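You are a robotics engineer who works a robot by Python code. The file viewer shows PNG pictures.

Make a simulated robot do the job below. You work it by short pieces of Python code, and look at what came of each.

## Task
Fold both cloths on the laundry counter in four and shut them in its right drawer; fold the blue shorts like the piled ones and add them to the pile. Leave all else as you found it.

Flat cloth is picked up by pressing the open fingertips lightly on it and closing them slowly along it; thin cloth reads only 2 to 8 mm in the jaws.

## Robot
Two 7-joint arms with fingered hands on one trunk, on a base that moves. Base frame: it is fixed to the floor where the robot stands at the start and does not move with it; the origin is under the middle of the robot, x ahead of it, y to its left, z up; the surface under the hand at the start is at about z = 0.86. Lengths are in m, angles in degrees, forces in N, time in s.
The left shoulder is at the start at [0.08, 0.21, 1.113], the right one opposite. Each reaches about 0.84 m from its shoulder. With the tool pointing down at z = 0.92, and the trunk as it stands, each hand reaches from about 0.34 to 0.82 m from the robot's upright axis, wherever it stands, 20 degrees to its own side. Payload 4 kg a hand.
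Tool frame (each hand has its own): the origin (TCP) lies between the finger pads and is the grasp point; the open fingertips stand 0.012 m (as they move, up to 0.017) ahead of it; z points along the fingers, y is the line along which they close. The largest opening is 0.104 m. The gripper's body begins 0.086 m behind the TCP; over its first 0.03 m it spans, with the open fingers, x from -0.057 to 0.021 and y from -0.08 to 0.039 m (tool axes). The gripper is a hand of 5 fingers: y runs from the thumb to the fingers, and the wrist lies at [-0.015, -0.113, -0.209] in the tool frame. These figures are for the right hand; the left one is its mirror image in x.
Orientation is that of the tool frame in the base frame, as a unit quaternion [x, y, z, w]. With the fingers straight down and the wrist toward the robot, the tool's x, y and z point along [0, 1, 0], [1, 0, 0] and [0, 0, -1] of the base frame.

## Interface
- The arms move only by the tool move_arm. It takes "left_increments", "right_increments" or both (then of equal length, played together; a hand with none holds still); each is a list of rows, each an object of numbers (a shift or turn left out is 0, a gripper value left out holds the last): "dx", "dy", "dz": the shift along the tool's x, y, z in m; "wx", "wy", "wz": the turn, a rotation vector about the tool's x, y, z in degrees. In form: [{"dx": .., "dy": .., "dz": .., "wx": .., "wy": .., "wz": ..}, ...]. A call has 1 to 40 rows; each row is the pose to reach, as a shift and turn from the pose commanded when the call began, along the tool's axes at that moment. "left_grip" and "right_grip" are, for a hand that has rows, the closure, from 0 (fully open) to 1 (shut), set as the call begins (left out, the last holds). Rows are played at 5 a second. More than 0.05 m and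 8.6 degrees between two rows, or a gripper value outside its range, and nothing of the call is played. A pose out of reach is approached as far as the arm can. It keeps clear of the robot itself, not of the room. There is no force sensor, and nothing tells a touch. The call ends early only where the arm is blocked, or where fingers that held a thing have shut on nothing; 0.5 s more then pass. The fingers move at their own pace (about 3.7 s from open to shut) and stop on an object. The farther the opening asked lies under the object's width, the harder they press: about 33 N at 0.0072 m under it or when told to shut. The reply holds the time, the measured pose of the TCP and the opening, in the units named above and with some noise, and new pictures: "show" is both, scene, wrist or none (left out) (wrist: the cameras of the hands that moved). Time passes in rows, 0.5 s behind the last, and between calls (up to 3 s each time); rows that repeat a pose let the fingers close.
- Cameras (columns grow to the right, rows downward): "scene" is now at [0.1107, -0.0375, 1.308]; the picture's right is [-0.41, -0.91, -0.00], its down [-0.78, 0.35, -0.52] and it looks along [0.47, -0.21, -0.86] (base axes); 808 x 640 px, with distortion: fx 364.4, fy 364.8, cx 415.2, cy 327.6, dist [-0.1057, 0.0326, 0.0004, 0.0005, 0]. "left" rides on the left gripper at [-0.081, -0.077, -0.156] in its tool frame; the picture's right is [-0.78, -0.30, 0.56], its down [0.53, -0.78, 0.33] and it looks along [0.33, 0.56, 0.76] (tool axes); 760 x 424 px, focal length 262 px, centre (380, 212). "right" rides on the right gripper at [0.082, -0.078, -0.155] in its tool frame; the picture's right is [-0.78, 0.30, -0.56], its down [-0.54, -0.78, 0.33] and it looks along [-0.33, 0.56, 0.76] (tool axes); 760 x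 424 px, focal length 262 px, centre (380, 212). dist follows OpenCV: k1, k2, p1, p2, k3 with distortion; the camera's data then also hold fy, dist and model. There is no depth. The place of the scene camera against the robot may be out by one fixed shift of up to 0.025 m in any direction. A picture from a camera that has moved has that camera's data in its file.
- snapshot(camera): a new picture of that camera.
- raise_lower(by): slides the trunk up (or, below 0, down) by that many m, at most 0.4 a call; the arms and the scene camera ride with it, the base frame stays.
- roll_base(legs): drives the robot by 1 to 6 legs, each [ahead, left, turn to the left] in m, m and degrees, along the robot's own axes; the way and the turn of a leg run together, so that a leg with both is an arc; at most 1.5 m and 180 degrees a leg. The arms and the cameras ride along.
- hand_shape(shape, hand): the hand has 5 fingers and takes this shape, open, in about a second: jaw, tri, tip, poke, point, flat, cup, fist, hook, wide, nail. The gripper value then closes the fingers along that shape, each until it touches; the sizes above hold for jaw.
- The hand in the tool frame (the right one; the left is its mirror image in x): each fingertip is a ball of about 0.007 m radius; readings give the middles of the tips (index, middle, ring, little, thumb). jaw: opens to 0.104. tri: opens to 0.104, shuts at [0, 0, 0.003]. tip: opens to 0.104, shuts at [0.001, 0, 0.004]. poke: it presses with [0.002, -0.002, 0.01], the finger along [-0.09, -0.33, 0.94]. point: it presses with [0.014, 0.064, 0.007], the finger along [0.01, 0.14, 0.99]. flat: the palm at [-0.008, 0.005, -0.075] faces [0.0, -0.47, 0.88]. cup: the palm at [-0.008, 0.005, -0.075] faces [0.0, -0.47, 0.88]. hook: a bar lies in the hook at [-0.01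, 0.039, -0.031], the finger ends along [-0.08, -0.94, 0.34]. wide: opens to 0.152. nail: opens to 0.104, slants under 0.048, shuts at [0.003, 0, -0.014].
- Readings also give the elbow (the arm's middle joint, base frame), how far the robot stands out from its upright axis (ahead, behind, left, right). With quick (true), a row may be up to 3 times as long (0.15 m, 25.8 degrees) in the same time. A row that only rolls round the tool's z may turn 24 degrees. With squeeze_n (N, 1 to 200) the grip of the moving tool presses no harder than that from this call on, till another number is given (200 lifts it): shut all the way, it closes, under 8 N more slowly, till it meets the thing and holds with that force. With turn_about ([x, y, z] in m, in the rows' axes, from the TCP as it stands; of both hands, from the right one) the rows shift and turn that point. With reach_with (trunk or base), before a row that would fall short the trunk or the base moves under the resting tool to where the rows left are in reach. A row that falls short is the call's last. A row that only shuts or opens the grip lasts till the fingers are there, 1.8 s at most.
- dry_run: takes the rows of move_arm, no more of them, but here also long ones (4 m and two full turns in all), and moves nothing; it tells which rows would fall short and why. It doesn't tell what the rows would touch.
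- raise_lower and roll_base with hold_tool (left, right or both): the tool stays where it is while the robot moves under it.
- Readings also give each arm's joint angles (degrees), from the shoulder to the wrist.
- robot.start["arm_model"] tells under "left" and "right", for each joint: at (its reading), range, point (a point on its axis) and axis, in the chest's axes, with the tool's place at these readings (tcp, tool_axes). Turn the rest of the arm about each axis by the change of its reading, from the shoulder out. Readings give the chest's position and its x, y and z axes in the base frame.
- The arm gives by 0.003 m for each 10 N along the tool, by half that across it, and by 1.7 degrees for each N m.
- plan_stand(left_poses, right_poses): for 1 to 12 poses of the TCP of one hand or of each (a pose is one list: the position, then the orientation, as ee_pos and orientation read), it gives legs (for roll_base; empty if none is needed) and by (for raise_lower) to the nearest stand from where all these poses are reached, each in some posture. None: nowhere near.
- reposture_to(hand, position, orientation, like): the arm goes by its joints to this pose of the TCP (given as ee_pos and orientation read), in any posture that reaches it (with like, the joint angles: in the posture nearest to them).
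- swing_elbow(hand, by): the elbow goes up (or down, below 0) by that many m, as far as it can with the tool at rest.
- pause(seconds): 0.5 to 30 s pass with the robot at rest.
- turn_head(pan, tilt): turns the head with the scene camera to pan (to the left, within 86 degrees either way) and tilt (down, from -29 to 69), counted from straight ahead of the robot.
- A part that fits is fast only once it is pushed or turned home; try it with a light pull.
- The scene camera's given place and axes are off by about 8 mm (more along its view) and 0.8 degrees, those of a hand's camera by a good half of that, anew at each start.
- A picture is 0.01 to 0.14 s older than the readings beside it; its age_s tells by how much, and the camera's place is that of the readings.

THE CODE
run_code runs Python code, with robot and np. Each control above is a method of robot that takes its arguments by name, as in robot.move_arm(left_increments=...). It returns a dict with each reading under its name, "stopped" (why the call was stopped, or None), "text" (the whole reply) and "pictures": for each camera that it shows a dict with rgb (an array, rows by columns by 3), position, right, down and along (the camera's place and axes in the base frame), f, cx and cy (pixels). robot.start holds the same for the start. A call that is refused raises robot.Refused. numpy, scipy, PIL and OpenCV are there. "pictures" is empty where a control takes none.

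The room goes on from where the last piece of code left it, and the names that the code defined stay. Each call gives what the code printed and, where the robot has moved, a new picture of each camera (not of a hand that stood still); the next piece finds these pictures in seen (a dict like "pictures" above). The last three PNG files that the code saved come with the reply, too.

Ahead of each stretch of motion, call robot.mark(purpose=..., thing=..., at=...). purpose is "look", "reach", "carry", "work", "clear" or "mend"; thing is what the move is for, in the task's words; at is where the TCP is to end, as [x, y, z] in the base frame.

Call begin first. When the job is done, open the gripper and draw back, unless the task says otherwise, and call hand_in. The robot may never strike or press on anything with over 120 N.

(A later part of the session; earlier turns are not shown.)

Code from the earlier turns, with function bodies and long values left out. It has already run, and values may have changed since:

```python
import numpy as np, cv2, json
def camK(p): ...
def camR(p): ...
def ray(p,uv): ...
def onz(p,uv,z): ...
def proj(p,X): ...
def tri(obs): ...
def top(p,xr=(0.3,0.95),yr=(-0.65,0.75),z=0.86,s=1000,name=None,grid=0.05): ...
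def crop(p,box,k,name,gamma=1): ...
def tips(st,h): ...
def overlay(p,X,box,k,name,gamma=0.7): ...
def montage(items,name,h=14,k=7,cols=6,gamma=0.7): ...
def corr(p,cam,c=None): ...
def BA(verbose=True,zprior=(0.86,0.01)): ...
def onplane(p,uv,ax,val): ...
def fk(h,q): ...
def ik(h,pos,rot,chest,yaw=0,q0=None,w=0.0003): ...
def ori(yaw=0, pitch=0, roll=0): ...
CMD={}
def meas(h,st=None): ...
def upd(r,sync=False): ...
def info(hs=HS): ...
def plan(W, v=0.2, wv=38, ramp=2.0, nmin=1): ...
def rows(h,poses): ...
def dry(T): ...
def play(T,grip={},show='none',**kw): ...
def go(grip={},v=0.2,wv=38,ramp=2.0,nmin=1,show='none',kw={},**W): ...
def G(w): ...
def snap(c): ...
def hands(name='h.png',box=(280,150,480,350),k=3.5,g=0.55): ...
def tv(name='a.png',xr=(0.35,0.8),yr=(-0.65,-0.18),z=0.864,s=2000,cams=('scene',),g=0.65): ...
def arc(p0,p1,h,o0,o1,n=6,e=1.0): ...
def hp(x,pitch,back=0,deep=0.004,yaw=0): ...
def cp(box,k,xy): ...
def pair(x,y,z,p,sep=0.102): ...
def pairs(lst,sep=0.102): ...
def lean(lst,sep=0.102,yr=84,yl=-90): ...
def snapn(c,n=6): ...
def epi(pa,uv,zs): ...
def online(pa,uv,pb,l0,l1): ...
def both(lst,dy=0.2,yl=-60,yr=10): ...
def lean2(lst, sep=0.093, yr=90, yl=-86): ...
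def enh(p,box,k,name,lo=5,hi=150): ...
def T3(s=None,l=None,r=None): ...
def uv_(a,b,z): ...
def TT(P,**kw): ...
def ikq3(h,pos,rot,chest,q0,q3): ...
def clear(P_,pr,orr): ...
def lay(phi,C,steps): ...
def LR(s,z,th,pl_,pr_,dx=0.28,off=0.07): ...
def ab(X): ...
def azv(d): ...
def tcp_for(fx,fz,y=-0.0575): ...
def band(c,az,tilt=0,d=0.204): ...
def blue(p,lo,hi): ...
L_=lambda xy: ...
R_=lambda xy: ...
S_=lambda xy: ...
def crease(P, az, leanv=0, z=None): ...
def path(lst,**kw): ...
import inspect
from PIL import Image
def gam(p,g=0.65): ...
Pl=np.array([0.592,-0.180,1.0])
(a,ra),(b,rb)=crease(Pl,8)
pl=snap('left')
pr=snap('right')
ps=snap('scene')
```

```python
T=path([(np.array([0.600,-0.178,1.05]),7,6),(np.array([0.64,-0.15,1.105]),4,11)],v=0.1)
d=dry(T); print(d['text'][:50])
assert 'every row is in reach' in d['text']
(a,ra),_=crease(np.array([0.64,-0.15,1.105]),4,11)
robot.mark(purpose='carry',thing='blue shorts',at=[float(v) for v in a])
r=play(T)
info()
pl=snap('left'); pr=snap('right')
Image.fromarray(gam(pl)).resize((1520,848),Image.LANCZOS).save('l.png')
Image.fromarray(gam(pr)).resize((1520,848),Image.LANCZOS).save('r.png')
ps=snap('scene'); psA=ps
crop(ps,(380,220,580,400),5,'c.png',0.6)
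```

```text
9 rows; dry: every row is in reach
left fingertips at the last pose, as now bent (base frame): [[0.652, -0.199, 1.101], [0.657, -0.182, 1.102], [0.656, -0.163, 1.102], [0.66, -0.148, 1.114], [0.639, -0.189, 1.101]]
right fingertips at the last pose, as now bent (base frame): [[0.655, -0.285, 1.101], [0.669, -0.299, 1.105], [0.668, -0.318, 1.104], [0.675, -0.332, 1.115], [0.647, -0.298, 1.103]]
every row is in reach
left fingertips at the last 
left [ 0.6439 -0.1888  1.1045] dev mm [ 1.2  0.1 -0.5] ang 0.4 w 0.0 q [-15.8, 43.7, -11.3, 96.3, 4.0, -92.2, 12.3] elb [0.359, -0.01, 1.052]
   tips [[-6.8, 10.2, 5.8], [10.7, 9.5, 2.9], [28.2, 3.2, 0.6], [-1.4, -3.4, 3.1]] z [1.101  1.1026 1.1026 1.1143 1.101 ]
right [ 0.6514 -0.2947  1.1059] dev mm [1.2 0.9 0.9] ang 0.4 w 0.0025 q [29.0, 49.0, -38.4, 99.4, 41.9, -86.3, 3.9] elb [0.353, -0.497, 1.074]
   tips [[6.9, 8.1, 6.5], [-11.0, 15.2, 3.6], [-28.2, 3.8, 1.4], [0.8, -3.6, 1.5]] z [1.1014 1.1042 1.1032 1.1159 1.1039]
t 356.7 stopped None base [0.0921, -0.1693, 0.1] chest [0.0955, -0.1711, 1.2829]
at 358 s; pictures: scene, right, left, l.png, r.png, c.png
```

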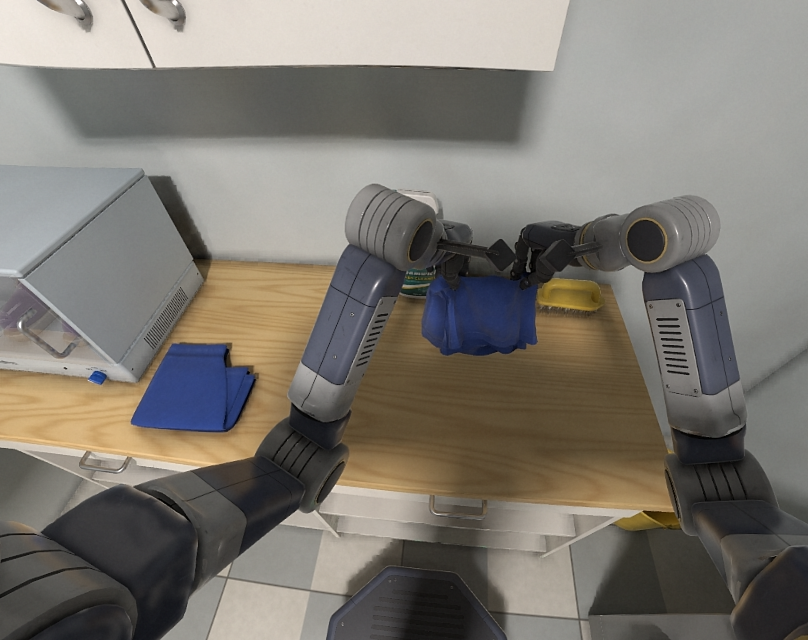

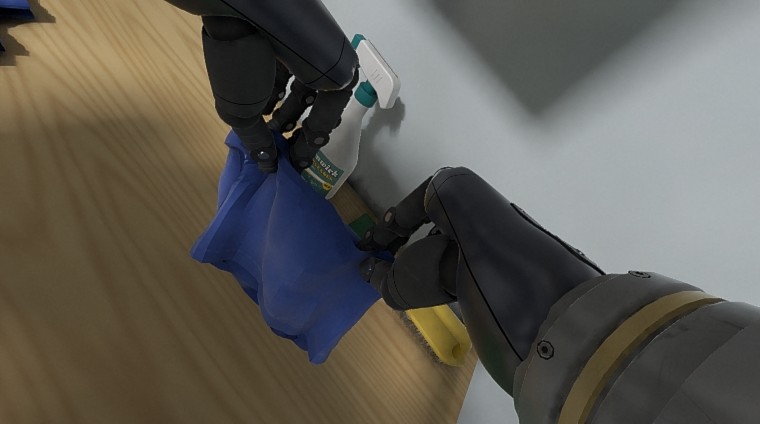

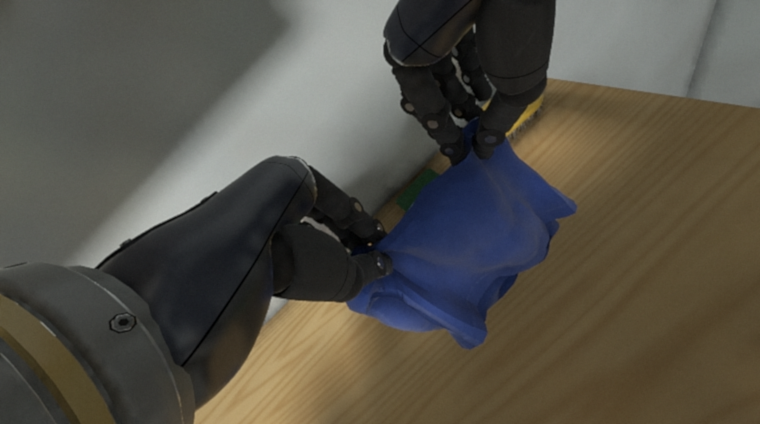

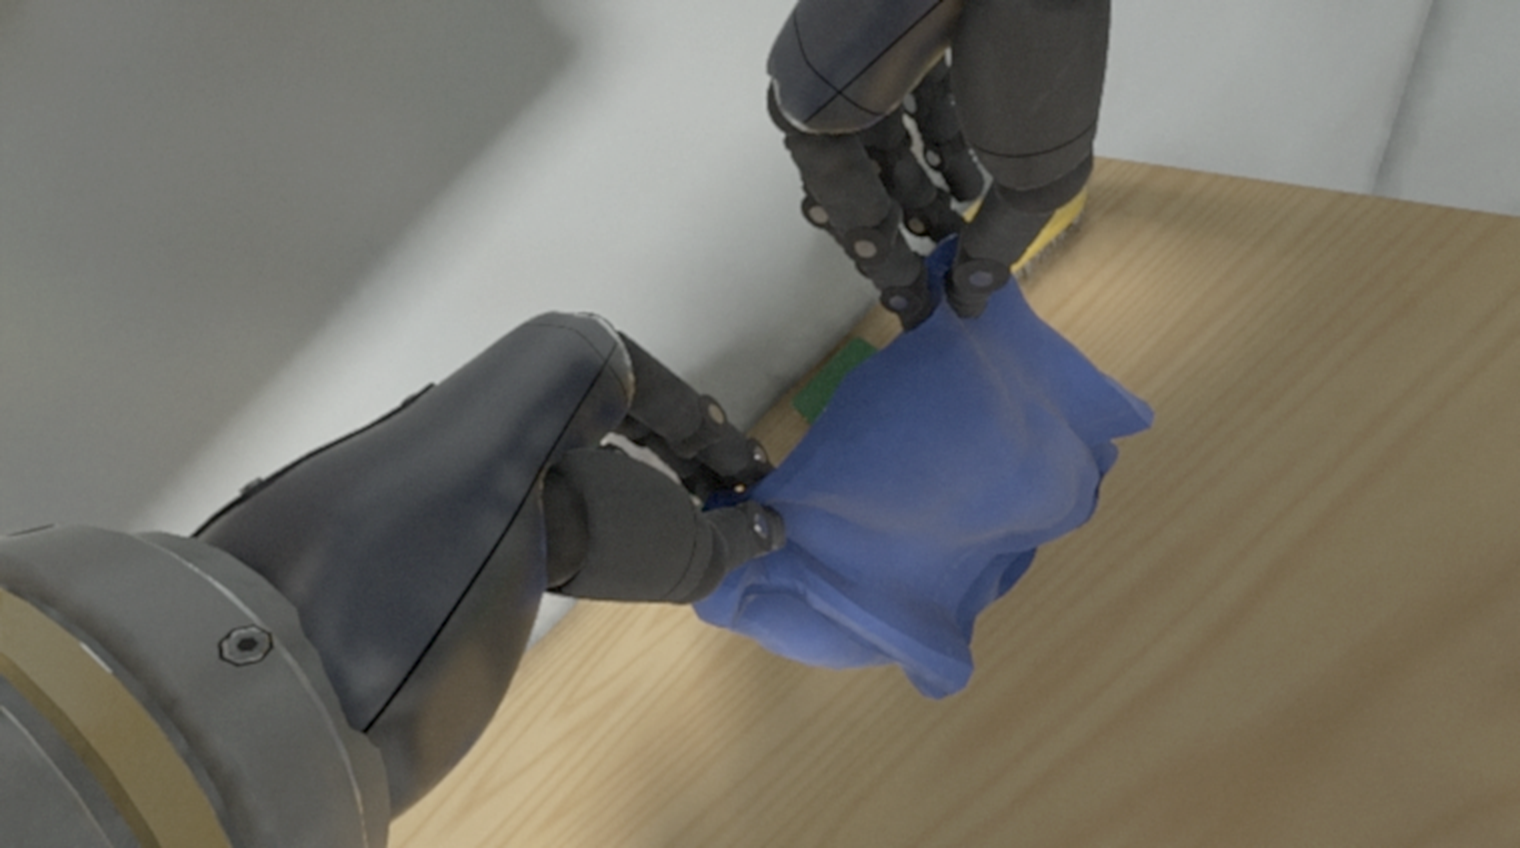

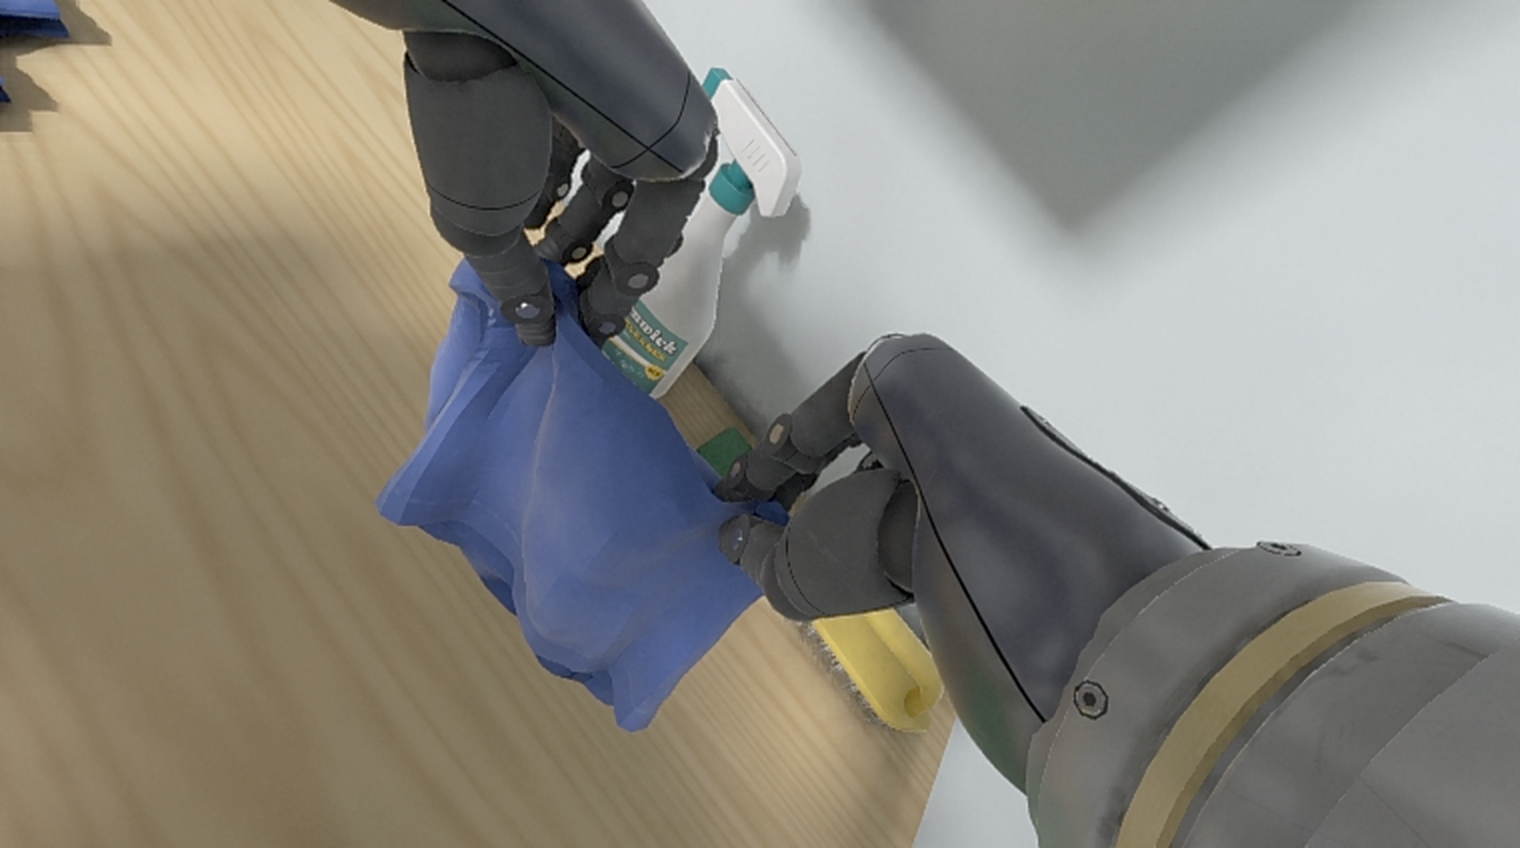

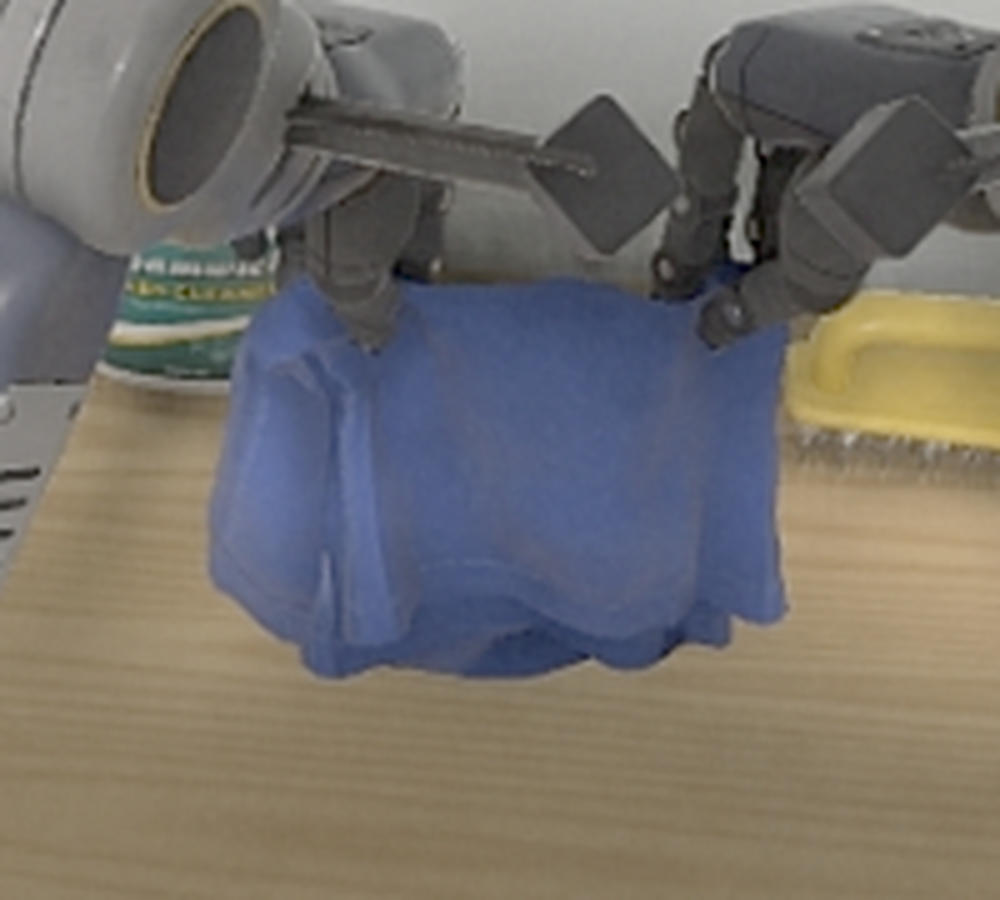

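```python
def LD(db,y0=0.385):
    return [(np.array([0.745,y0-0.01,1.085])-db,4,14),(np.array([0.725,y0-0.005,1.05])-db,4,16),(np.array([0.68,y0,1.02])-db,4,20),(np.array([0.60,y0,1.0])-db,4,27),(np.array([0.53,y0,0.968])-db,4,35),(np.array([0.46,y0,0.91])-db,4,44)]
for db in [np.array([-0.11,0.40,0]),np.array([-0.09,0.44,0]),np.array([-0.07,0.46,0])]:
    T=path(LD(db),v=0.2)
    d=dry(T); print(db,d['text'].split('\n')[0][:400])
```

```text
18 rows; dry: every row is in reach
left fingertips at the last pose, as now bent (base frame): [[0.582, -0.064, 0.91], [0.586, -0.047, 0.915], [0.585, -0.029, 0.915], [0.582, -0.014, 0.927], [0.573, -0.054, 0.904]]
right fingertips at the last pose, as now bent (base frame): [[0.586, -0.15, 0.91], [0.596, -0.163, 0.92], [0.595, -0.183, 0.917], [0.594, -0.197, 0.93], [0.578, -0.162, 0.907]]
[-0.11  0.4   0.  ] every row is in reach
17 rows; dry: every row is in reach
left fingertips at the last pose, as now bent (base frame): [[0.562, -0.104, 0.91], [0.566, -0.087, 0.915], [0.565, -0.069, 0.915], [0.561, -0.054, 0.928], [0.552, -0.094, 0.904]]
right fingertips at the last pose, as now bent (base frame): [[0.566, -0.19, 0.91], [0.576, -0.203, 0.92], [0.575, -0.223, 0.917], [0.574, -0.237, 0.93], [0.558, -0.202, 0.907]]
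[-0.09  0.44  0.  ] every row is in reach
16 rows; dry: every row is in reach
left fingertips at the last pose, as now bent (base frame): [[0.542, -0.124, 0.91], [0.546, -0.107, 0.915], [0.545, -0.089, 0.915], [0.541, -0.074, 0.928], [0.532, -0.114, 0.904]]
right fingertips at the last pose, as now bent (base frame): [[0.546, -0.21, 0.91], [0.556, -0.223, 0.92], [0.555, -0.243, 0.917], [0.554, -0.257, 0.93], [0.538, -0.222, 0.908]]
[-0.07  0.46  0.  ] every row is in reach
at 359 s; pictures: scene
```

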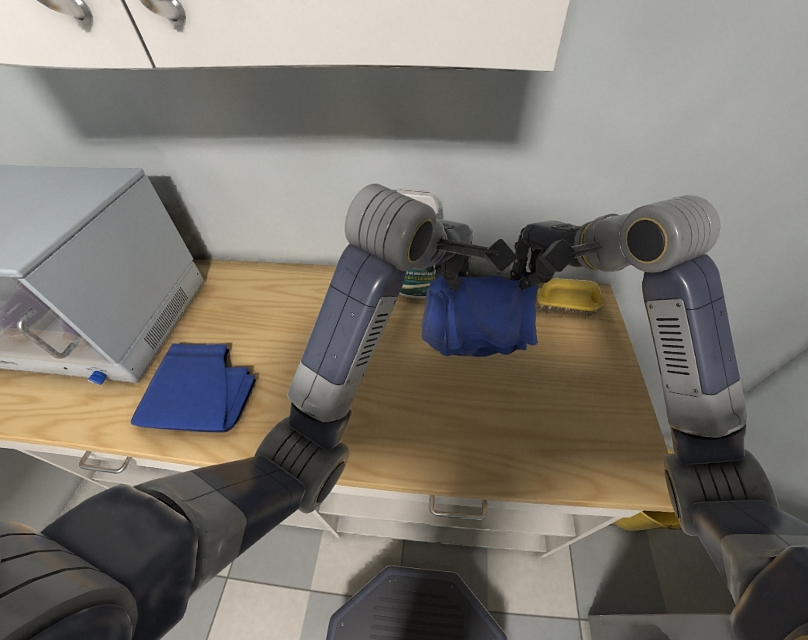

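```python
db=np.array([-0.10,0.42,0])
robot.mark(purpose='carry',thing='blue shorts',at=[float(v) for v in CMD['left'][0]+db])
cl,cr=CMD['left'],CMD['right']
r=robot.roll_base(legs=[[-0.10,0.42,0]])
print(r['stopped'])
upd(r,sync=True)
info()
ps=snap('scene'); psB=ps
pl=snap('left'); pr=snap('right')
Image.fromarray(gam(pl,0.8)).resize((1520,848),Image.LANCZOS).save('l.png')
Image.fromarray(gam(pr,0.8)).resize((1520,848),Image.LANCZOS).save('r.png')
Image.fromarray(ps['rgb']).resize((1616,1280),Image.LANCZOS).save('s.png')
```

```text
None
left [0.5446 0.2333 1.1044] dev mm [0. 0. 0.] ang 0.0 w 0.0 q [-15.9, 43.6, -11.3, 96.3, 4.0, -92.2, 12.3] elb [0.259, 0.409, 1.052]
   tips [[-6.8, 10.2, 5.8], [10.7, 9.5, 2.9], [28.2, 3.2, 0.6], [-1.4, -3.4, 3.1]] z [1.1009 1.1024 1.1024 1.1141 1.1009]
right [0.5525 0.1276 1.1052] dev mm [0. 0. 0.] ang 0.0 w 0.0025 q [29.1, 48.8, -38.5, 99.4, 41.9, -86.2, 3.8] elb [0.256, -0.078, 1.073]
   tips [[6.9, 8.1, 6.5], [-11.0, 15.2, 3.6], [-28.2, 3.8, 1.4], [0.8, -3.6, 1.5]] z [1.1007 1.1035 1.1025 1.1152 1.1032]
t 362.6 stopped None base [-0.0111, 0.249, 0.1] chest [-0.0039, 0.2474, 1.2829]
at 363 s; pictures: scene, right, left, l.png, r.png, s.png
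```

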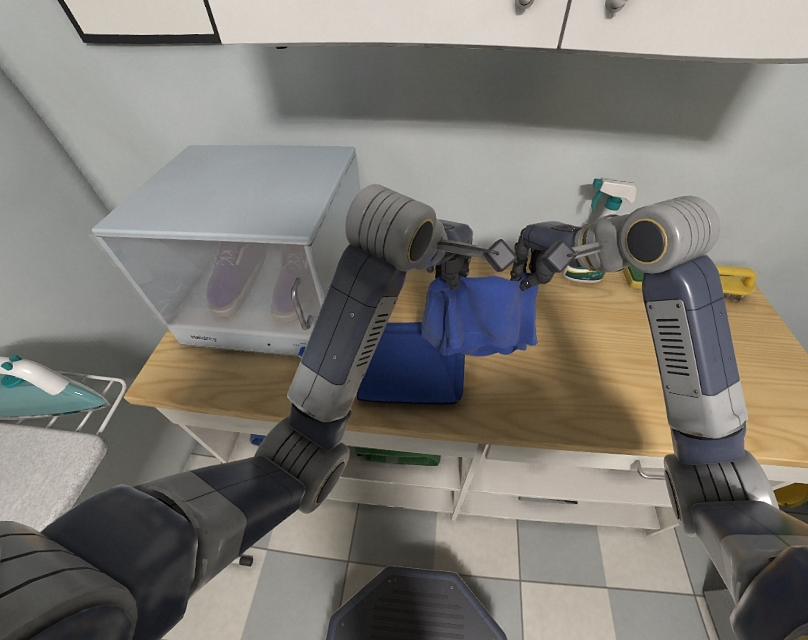

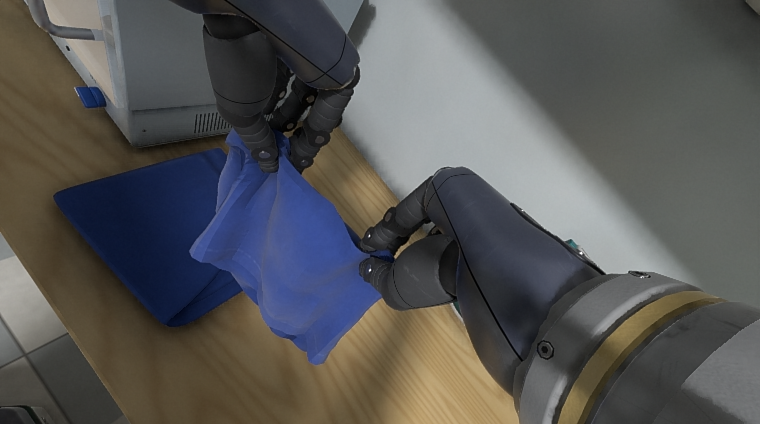

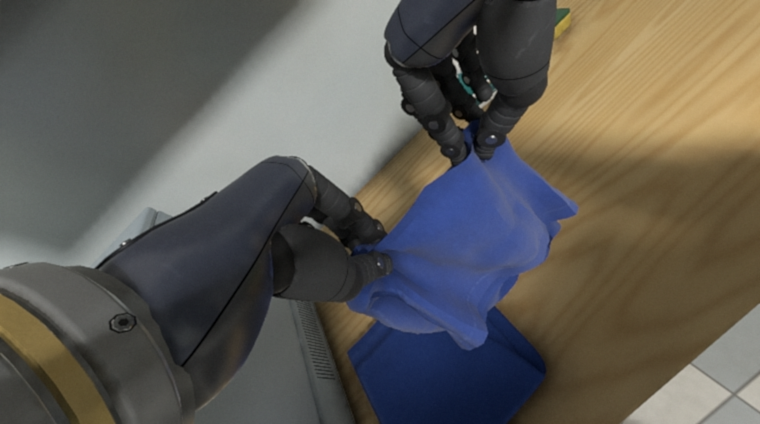

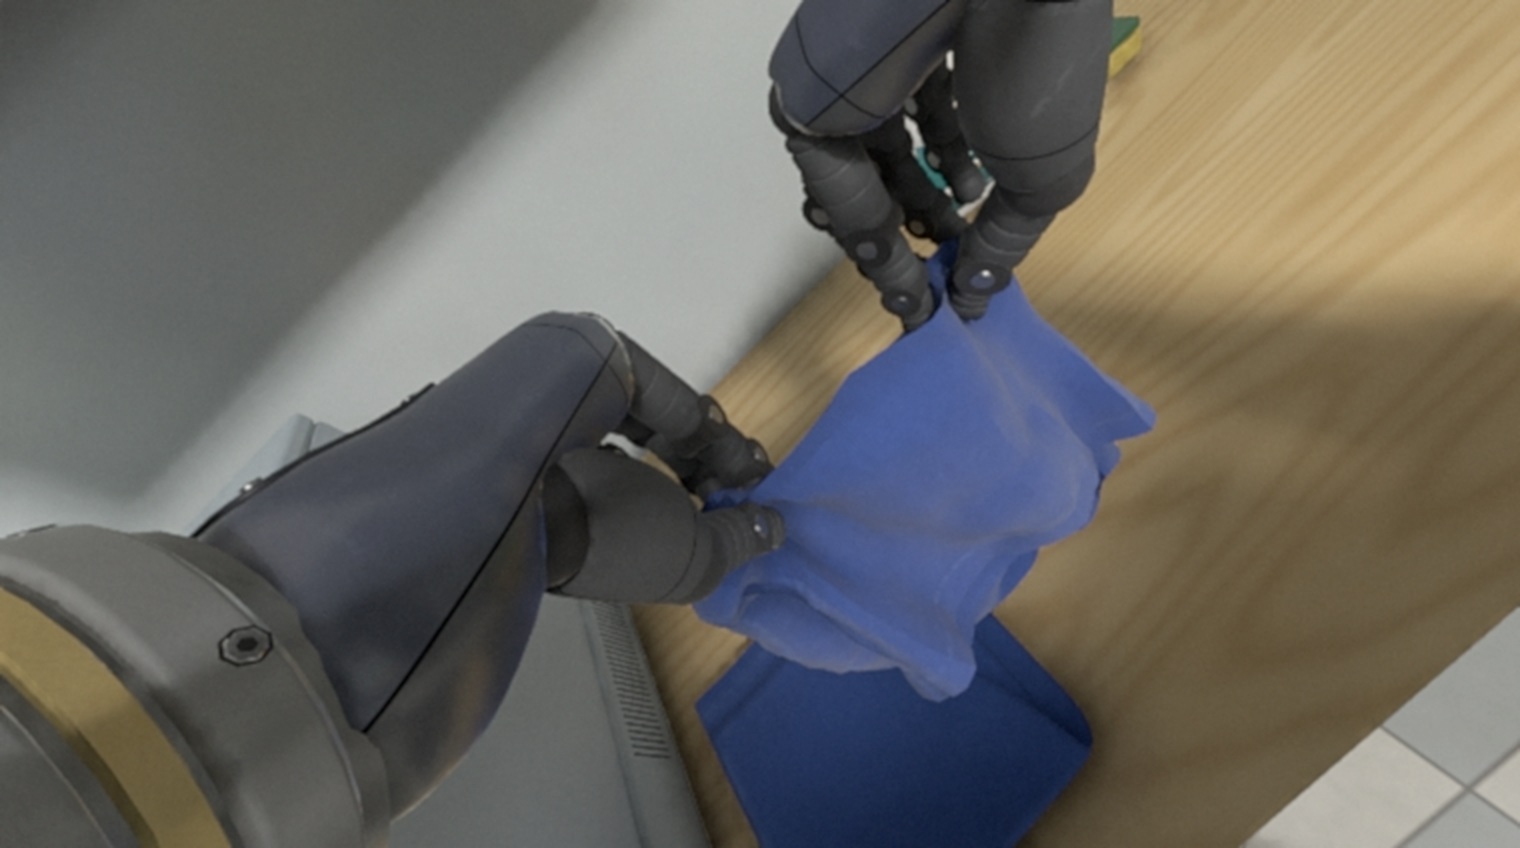

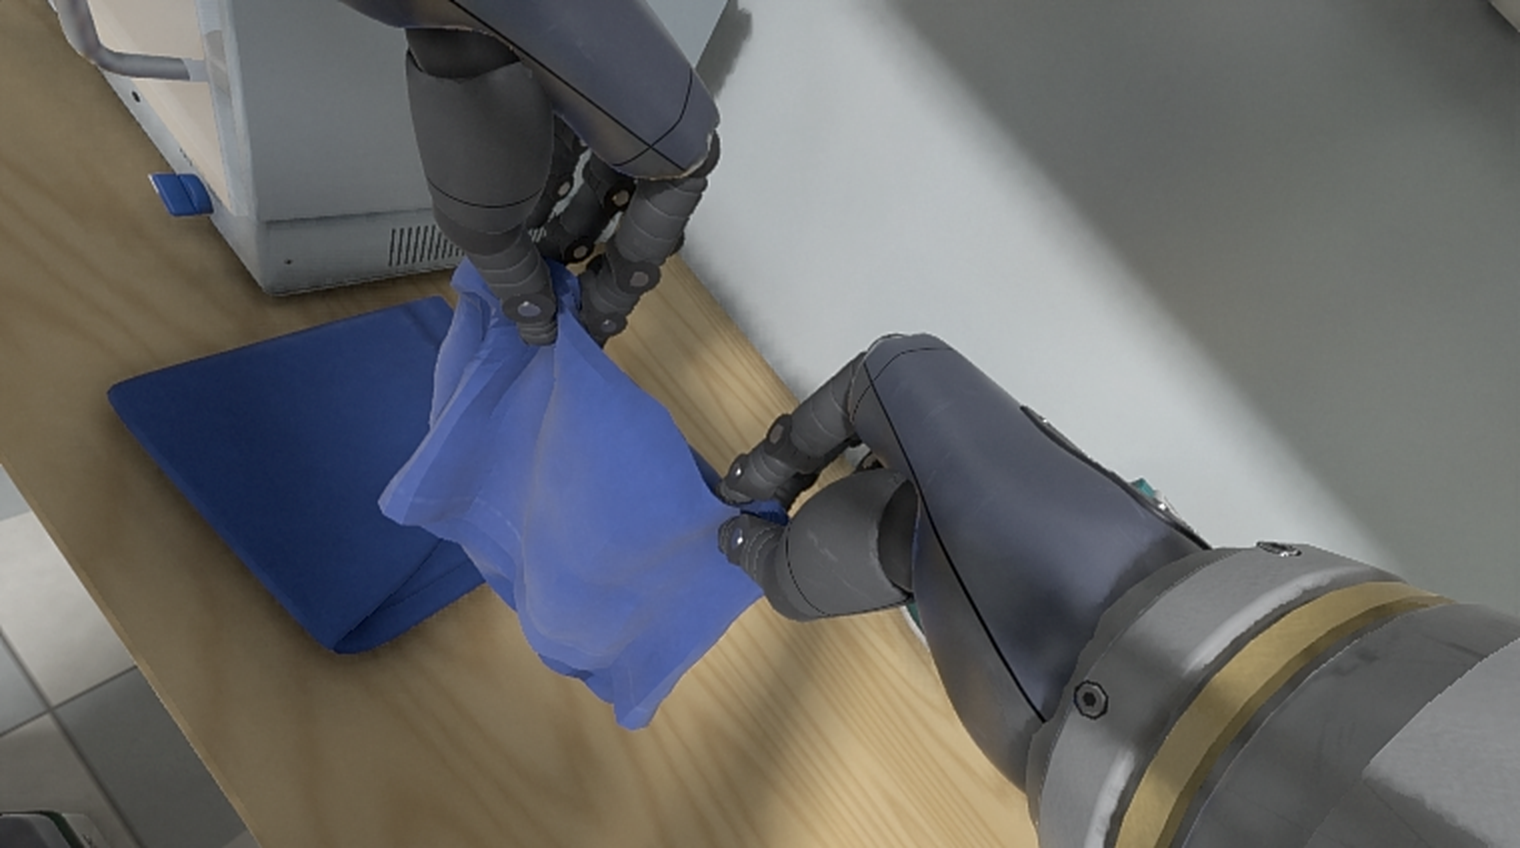

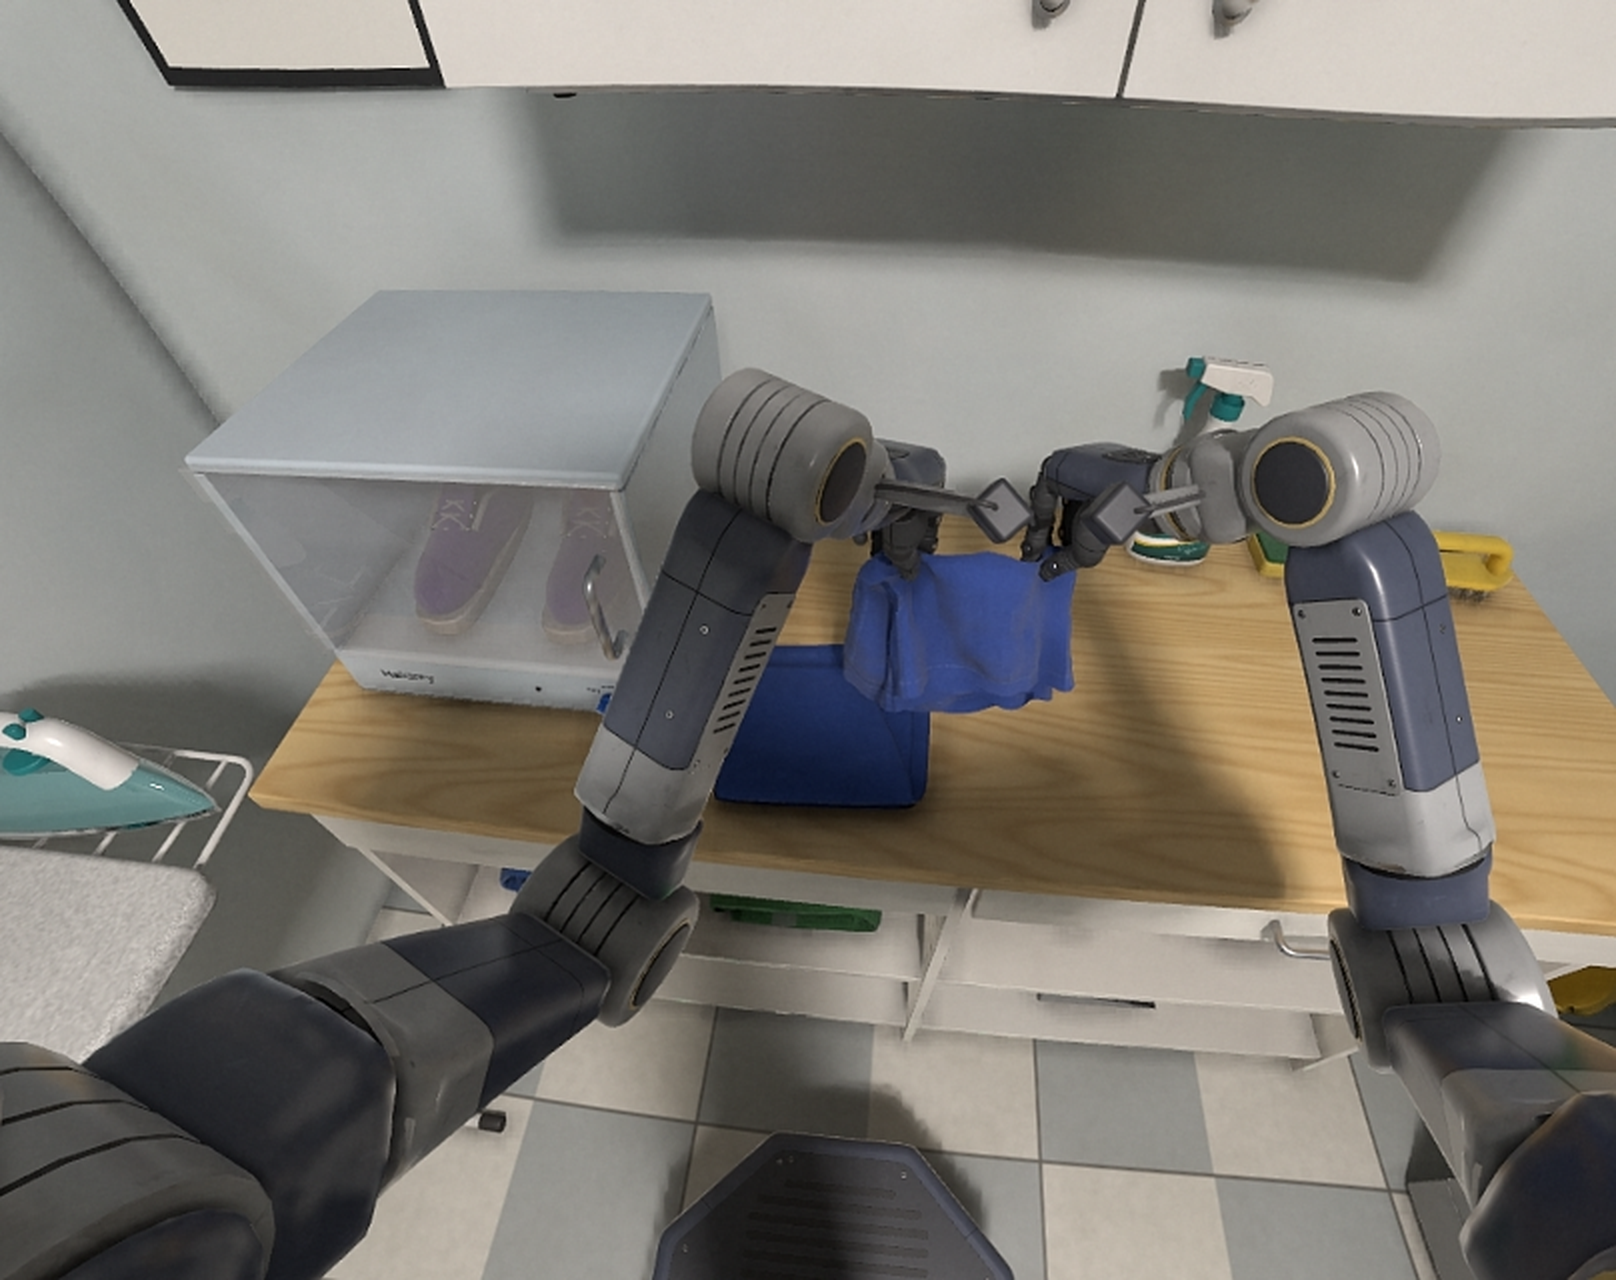

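```python
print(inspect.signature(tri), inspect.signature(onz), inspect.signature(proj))
def T3(*obs):
    return tri(*obs)
try:
    print(tri([(psA,(22,275)),(psB,(311,243))]))
except Exception as e:
    print('e1',e)
    try: print(tri((psA,(22,275)),(psB,(311,243))))
    except Exception as e: print('e2',e)
try: print(onz(pr,(54,196),0.885))
except Exception as e: print('e3',e)
```

```text
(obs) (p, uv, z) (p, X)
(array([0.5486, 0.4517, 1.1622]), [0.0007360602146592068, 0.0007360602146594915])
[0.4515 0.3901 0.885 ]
at 363 s; pictures: none, as the robot has not moved
```

```python
print('back top',tri([(psA,(143,170)),(psB,(355,147))]))
print('near left corner',tri([(psA,(132,423)),(psB,(358,398)),(pr,(54,196))]))
print('near right corner',tri([(psA,(227,429)),(psB,(456,402)),(pr,(166,325)),(pl,(545,371))]))
print('far left',tri([(psA,(172,344)),(pr,(221,148)),(pl,(348,353))]))
print('far right band',tri([(psA,(225,344)),(psB,(422,323))]))
print('dryer bottom corner',tri([(psA,(136,381)),(pr,(136,147))]))
def dist_box(p,lo=np.array([0.54,0.448,0.86]),hi=np.array([0.92,0.9,1.165])):
    d=np.maximum(np.maximum(lo-p,p-hi),0); return np.linalg.norm(d)
def cl_dryer(pos,rot):
    # rough spheres of the left hand in its tool frame
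    S={'little':([0.043,0.012,-0.012],0.009),'little2':([0.048,0.035,-0.05],0.011),'knuck':([0.043,0.025,-0.095],0.016),'palm':([0.035,-0.02,-0.125],0.024),'heel':([0.025,-0.055,-0.15],0.032),'flange':([0.015,-0.08,-0.17],0.04),'wrist':([0.015,-0.113,-0.209],0.056)}
    return {k:round(dist_box(pos+rot.apply(c))-r_,3) for k,(c,r_) in S.items()}
for P,az,le in LD(np.zeros(3)):
    (a,ra),_=crease(P,az,le)
    print(P,le,cl_dryer(a,ra),np.round(a+ra.apply([0.015,-0.113,-0.209]),3))
```

```text
back top (array([0.8646, 0.4499, 1.1682]), [0.0015348541791964055, 0.0015348541791963119])
near left corner (array([0.4519, 0.3953, 0.8784]), [0.0013512584777393357, 0.0010194297942963202, 0.000698024178179705])
near right corner (array([0.4648, 0.2084, 0.871 ]), [0.00136929289639185, 0.0009170885767212764, 0.0010494753882074926, 0.001174139487289267])
far left (array([0.642 , 0.4126, 0.8775]), [0.0010154555314358191, 0.0027423000283077156, 0.0020064996262002294])
far right band (array([0.6521, 0.2897, 0.8767]), [0.0012139081494522866, 0.0012139081494522653])
dryer bottom corner (array([0.5456, 0.4457, 0.8732]), [0.0020205786636098614, 0.002020578663609901])
[0.745 0.375 1.085] 14 {'little': np.float64(0.065), 'little2': np.float64(0.061), 'knuck': np.float64(0.054), 'palm': np.float64(0.044), 'heel': np.float64(0.043), 'flange': np.float64(0.045), 'wrist': np.float64(0.049)} [0.607 0.41  1.262]
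[0.725 0.38  1.05 ] 16 {'little': np.float64(0.06), 'little2': np.float64(0.056), 'knuck': np.float64(0.047), 'palm': np.float64(0.03), 'heel': np.float64(0.019), 'flange': np.float64(0.016), 'wrist': np.float64(0.011)} [0.581 0.414 1.223]
[0.68  0.385 1.02 ] 20 {'little': np.float64(0.055), 'little2': np.float64(0.051), 'knuck': np.float64(0.043), 'palm': np.float64(0.025), 'heel': np.float64(0.013), 'flange': np.float64(0.004), 'wrist': np.float64(-0.018)} [0.524 0.418 1.182]
[0.6   0.385 1.   ] 27 {'little': np.float64(0.055), 'little2': np.float64(0.052), 'knuck': np.float64(0.044), 'palm': np.float64(0.026), 'heel': np.float64(0.027), 'flange': np.float64(0.044), 'wrist': np.float64(0.062)} [0.426 0.417 1.142]
[0.53  0.385 0.968] 35 {'little': np.float64(0.055), 'little2': np.float64(0.052), 'knuck': np.float64(0.049), 'palm': np.float64(0.07), 'heel': np.float64(0.099), 'flange': np.float64(0.123), 'wrist': np.float64(0.149)} [0.338 0.416 1.085]
[0.46  0.385 0.91 ] 44 {'little': np.float64(0.082), 'little2': np.float64(0.085), 'knuck': np.float64(0.11), 'palm': np.float64(0.147), 'heel': np.float64(0.18), 'flange': np.float64(0.205), 'wrist': np.float64(0.234)} [0.252 0.415 0.996]
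at 363 s; pictures: none, as the robot has not moved
```

```python
from scipy.spatial.transform import Rotation as Rot
def crease2(P,az,le,tilt=0):
    (a,ra),(b,rb)=crease(np.array(P,float),az,le)
    Rt=Rot.from_rotvec(np.radians(tilt)*np.array([np.cos(np.radians(az)),np.sin(np.radians(az)),0]))
    return (a,Rt*ra),(b,Rt*rb)
def path2(lst,**kw):
    W={'left':[],'right':[]}
    for it in lst:
        l,r_=crease2(*it); W['left'].append(l); W['right'].append(r_)
    return plan(W,**kw)
A=[([0.66,0.325,1.105],4,12,7),([0.74,0.365,1.09],4,14,11)]
B=[([0.728,0.368,1.052],4,16,12),([0.68,0.372,1.02],4,20,12),([0.60,0.382,0.998],4,27,6)]
C=[([0.53,0.386,0.965],4,35,1),([0.485,0.386,0.928],4,41,0),([0.462,0.386,0.902],4,44,0)]
L=A+B+C
for i in range(len(L)-1):
    for s in np.linspace(0,1,4)[:-1]:
        it=[np.array(u)*(1-s)+np.array(v)*s for u,v in zip(L[i],L[i+1])]
        (a,ra),_=crease2(*it)
        c=cl_dryer(a,ra); k=min(c,key=c.get)
        print(np.round(it[0],3),k,float(c[k]),np.round(a+ra.apply([0.015,-0.113,-0.209]),3))
T=path2(L,v=0.15); d=dry(T); print(len(T['left']),d['text'].split('\n')[0][:500])
for it in [A[1],B[1]]:
    (a,ra),(b,rb)=crease2(*it)
    print('cams',np.round((a+ra.apply([-0.081,-0.077,-0.156]))-(b+rb.apply([0.082,-0.078,-0.155])),3))
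```

```text
[0.66  0.325 1.105] heel 0.113 [0.53  0.337 1.296]
[0.687 0.338 1.1  ] palm 0.102 [0.555 0.346 1.291]
[0.713 0.352 1.095] little 0.091 [0.58  0.355 1.285]
[0.74  0.365 1.09 ] little 0.078 [0.604 0.364 1.28 ]
[0.736 0.366 1.077] heel 0.073 [0.598 0.364 1.266]
[0.732 0.367 1.065] wrist 0.065 [0.592 0.364 1.252]
[0.728 0.368 1.052] wrist 0.055 [0.587 0.364 1.238]
[0.712 0.369 1.041] wrist 0.045 [0.567 0.366 1.224]
[0.696 0.371 1.031] wrist 0.036 [0.547 0.368 1.21 ]
[0.68  0.372 1.02 ] wrist 0.029 [0.527 0.37  1.196]
[0.653 0.375 1.013] wrist 0.028 [0.493 0.38  1.181]
[0.627 0.379 1.005] heel 0.037 [0.46  0.39  1.165]
[0.6   0.382 0.998] heel 0.039 [0.427 0.399 1.148]
[0.577 0.383 0.987] palm 0.04 [0.397 0.405 1.127]
[0.553 0.385 0.976] knuck 0.049 [0.367 0.41  1.106]
[0.53  0.386 0.965] knuck 0.05 [0.338 0.415 1.084]
[0.515 0.386 0.953] little2 0.053 [0.319 0.415 1.064]
[0.5   0.386 0.94 ] little2 0.057 [0.3   0.416 1.044]
[0.485 0.386 0.928] little 0.065 [0.281 0.416 1.025]
[0.477 0.386 0.919] little 0.069 [0.272 0.416 1.012]
[0.47  0.386 0.911] little 0.074 [0.263 0.416 1.   ]
22 rows; dry: every row is in reach
left fingertips at the last pose, as now bent (base frame): [[0.474, 0.336, 0.903], [0.477, 0.353, 0.908], [0.476, 0.372, 0.907], [0.473, 0.387, 0.92], [0.464, 0.346, 0.897]]
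right fingertips at the last pose, as now bent (base frame): [[0.478, 0.25, 0.901], [0.488, 0.237, 0.911], [0.487, 0.217, 0.908], [0.486, 0.203, 0.921], [0.47, 0.238, 0.898]]
22 every row is in reach
cams [-0.003  0.056 -0.009]
cams [-0.003  0.056 -0.009]
at 363 s; pictures: scene
```

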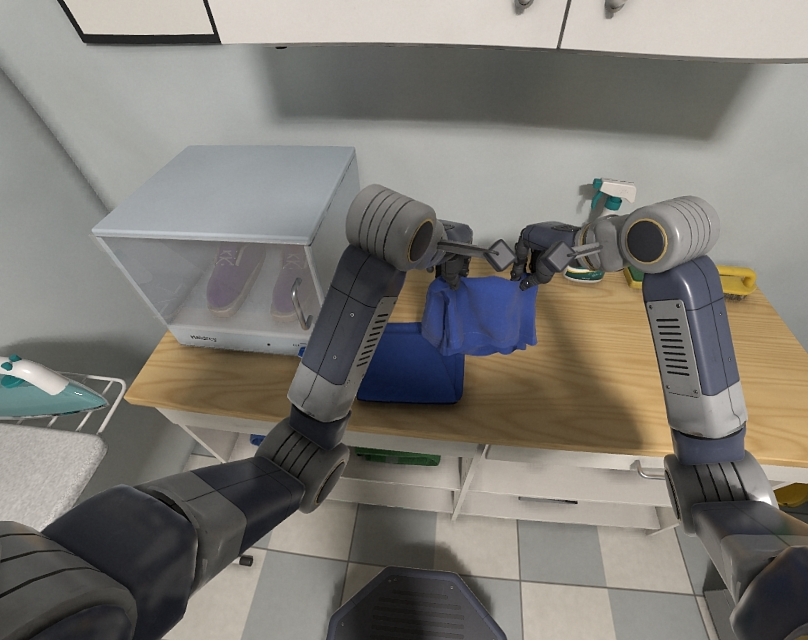

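```python
T=path2(A,v=0.15); d=dry(T); assert 'every row is in reach' in d['text']
robot.mark(purpose='carry',thing='blue shorts',at=[float(v) for v in crease2(*C[-1])[0][0]])
r=play(T)
info()
ps=snap('scene'); pl=snap('left'); pr=snap('right')
Image.fromarray(gam(pl,0.8)).resize((1520,848),Image.LANCZOS).save('l.png')
Image.fromarray(gam(pr,0.8)).resize((1520,848),Image.LANCZOS).save('r.png')
crop(ps,(260,150,540,430),4,'c.png',0.8)
```

```text
10 rows; dry: every row is in reach
left fingertips at the last pose, as now bent (base frame): [[0.751, 0.316, 1.085], [0.756, 0.332, 1.09], [0.755, 0.351, 1.093], [0.758, 0.363, 1.108], [0.739, 0.326, 1.087]]
right fingertips at the last pose, as now bent (base frame): [[0.755, 0.23, 1.088], [0.769, 0.216, 1.089], [0.766, 0.196, 1.084], [0.772, 0.181, 1.094], [0.747, 0.217, 1.088]]
left [0.7429 0.3256 1.0902] dev mm [ 0.2 -0.5  0.2] ang 0.4 w 0.0 q [-6.4, 67.1, -9.4, 46.4, 8.5, -66.8, -8.9] elb [0.339, 0.432, 1.148]
   tips [[-6.8, 10.2, 5.8], [10.7, 9.5, 2.9], [28.2, 3.2, 0.6], [-1.4, -3.4, 3.1]] z [1.0851 1.0901 1.0936 1.1081 1.0865]
right [0.7511 0.22   1.0891] dev mm [ 0.9  0.6 -0.9] ang 0.3 w 0.0024 q [3.8, 69.1, -29.6, 39.9, 50.2, -53.1, -10.8] elb [0.346, 0.01, 1.16]
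   tips [[6.9, 8.1, 6.5], [-11.0, 15.2, 3.6], [-28.2, 3.8, 1.4], [0.8, -3.6, 1.5]] z [1.0869 1.0877 1.0828 1.093  1.0868]
t 365.2 stopped None base [-0.0111, 0.2491, 0.1] chest [-0.0022, 0.2471, 1.2828]
at 365 s; pictures: scene, right, left, l.png, r.png, c.png
```

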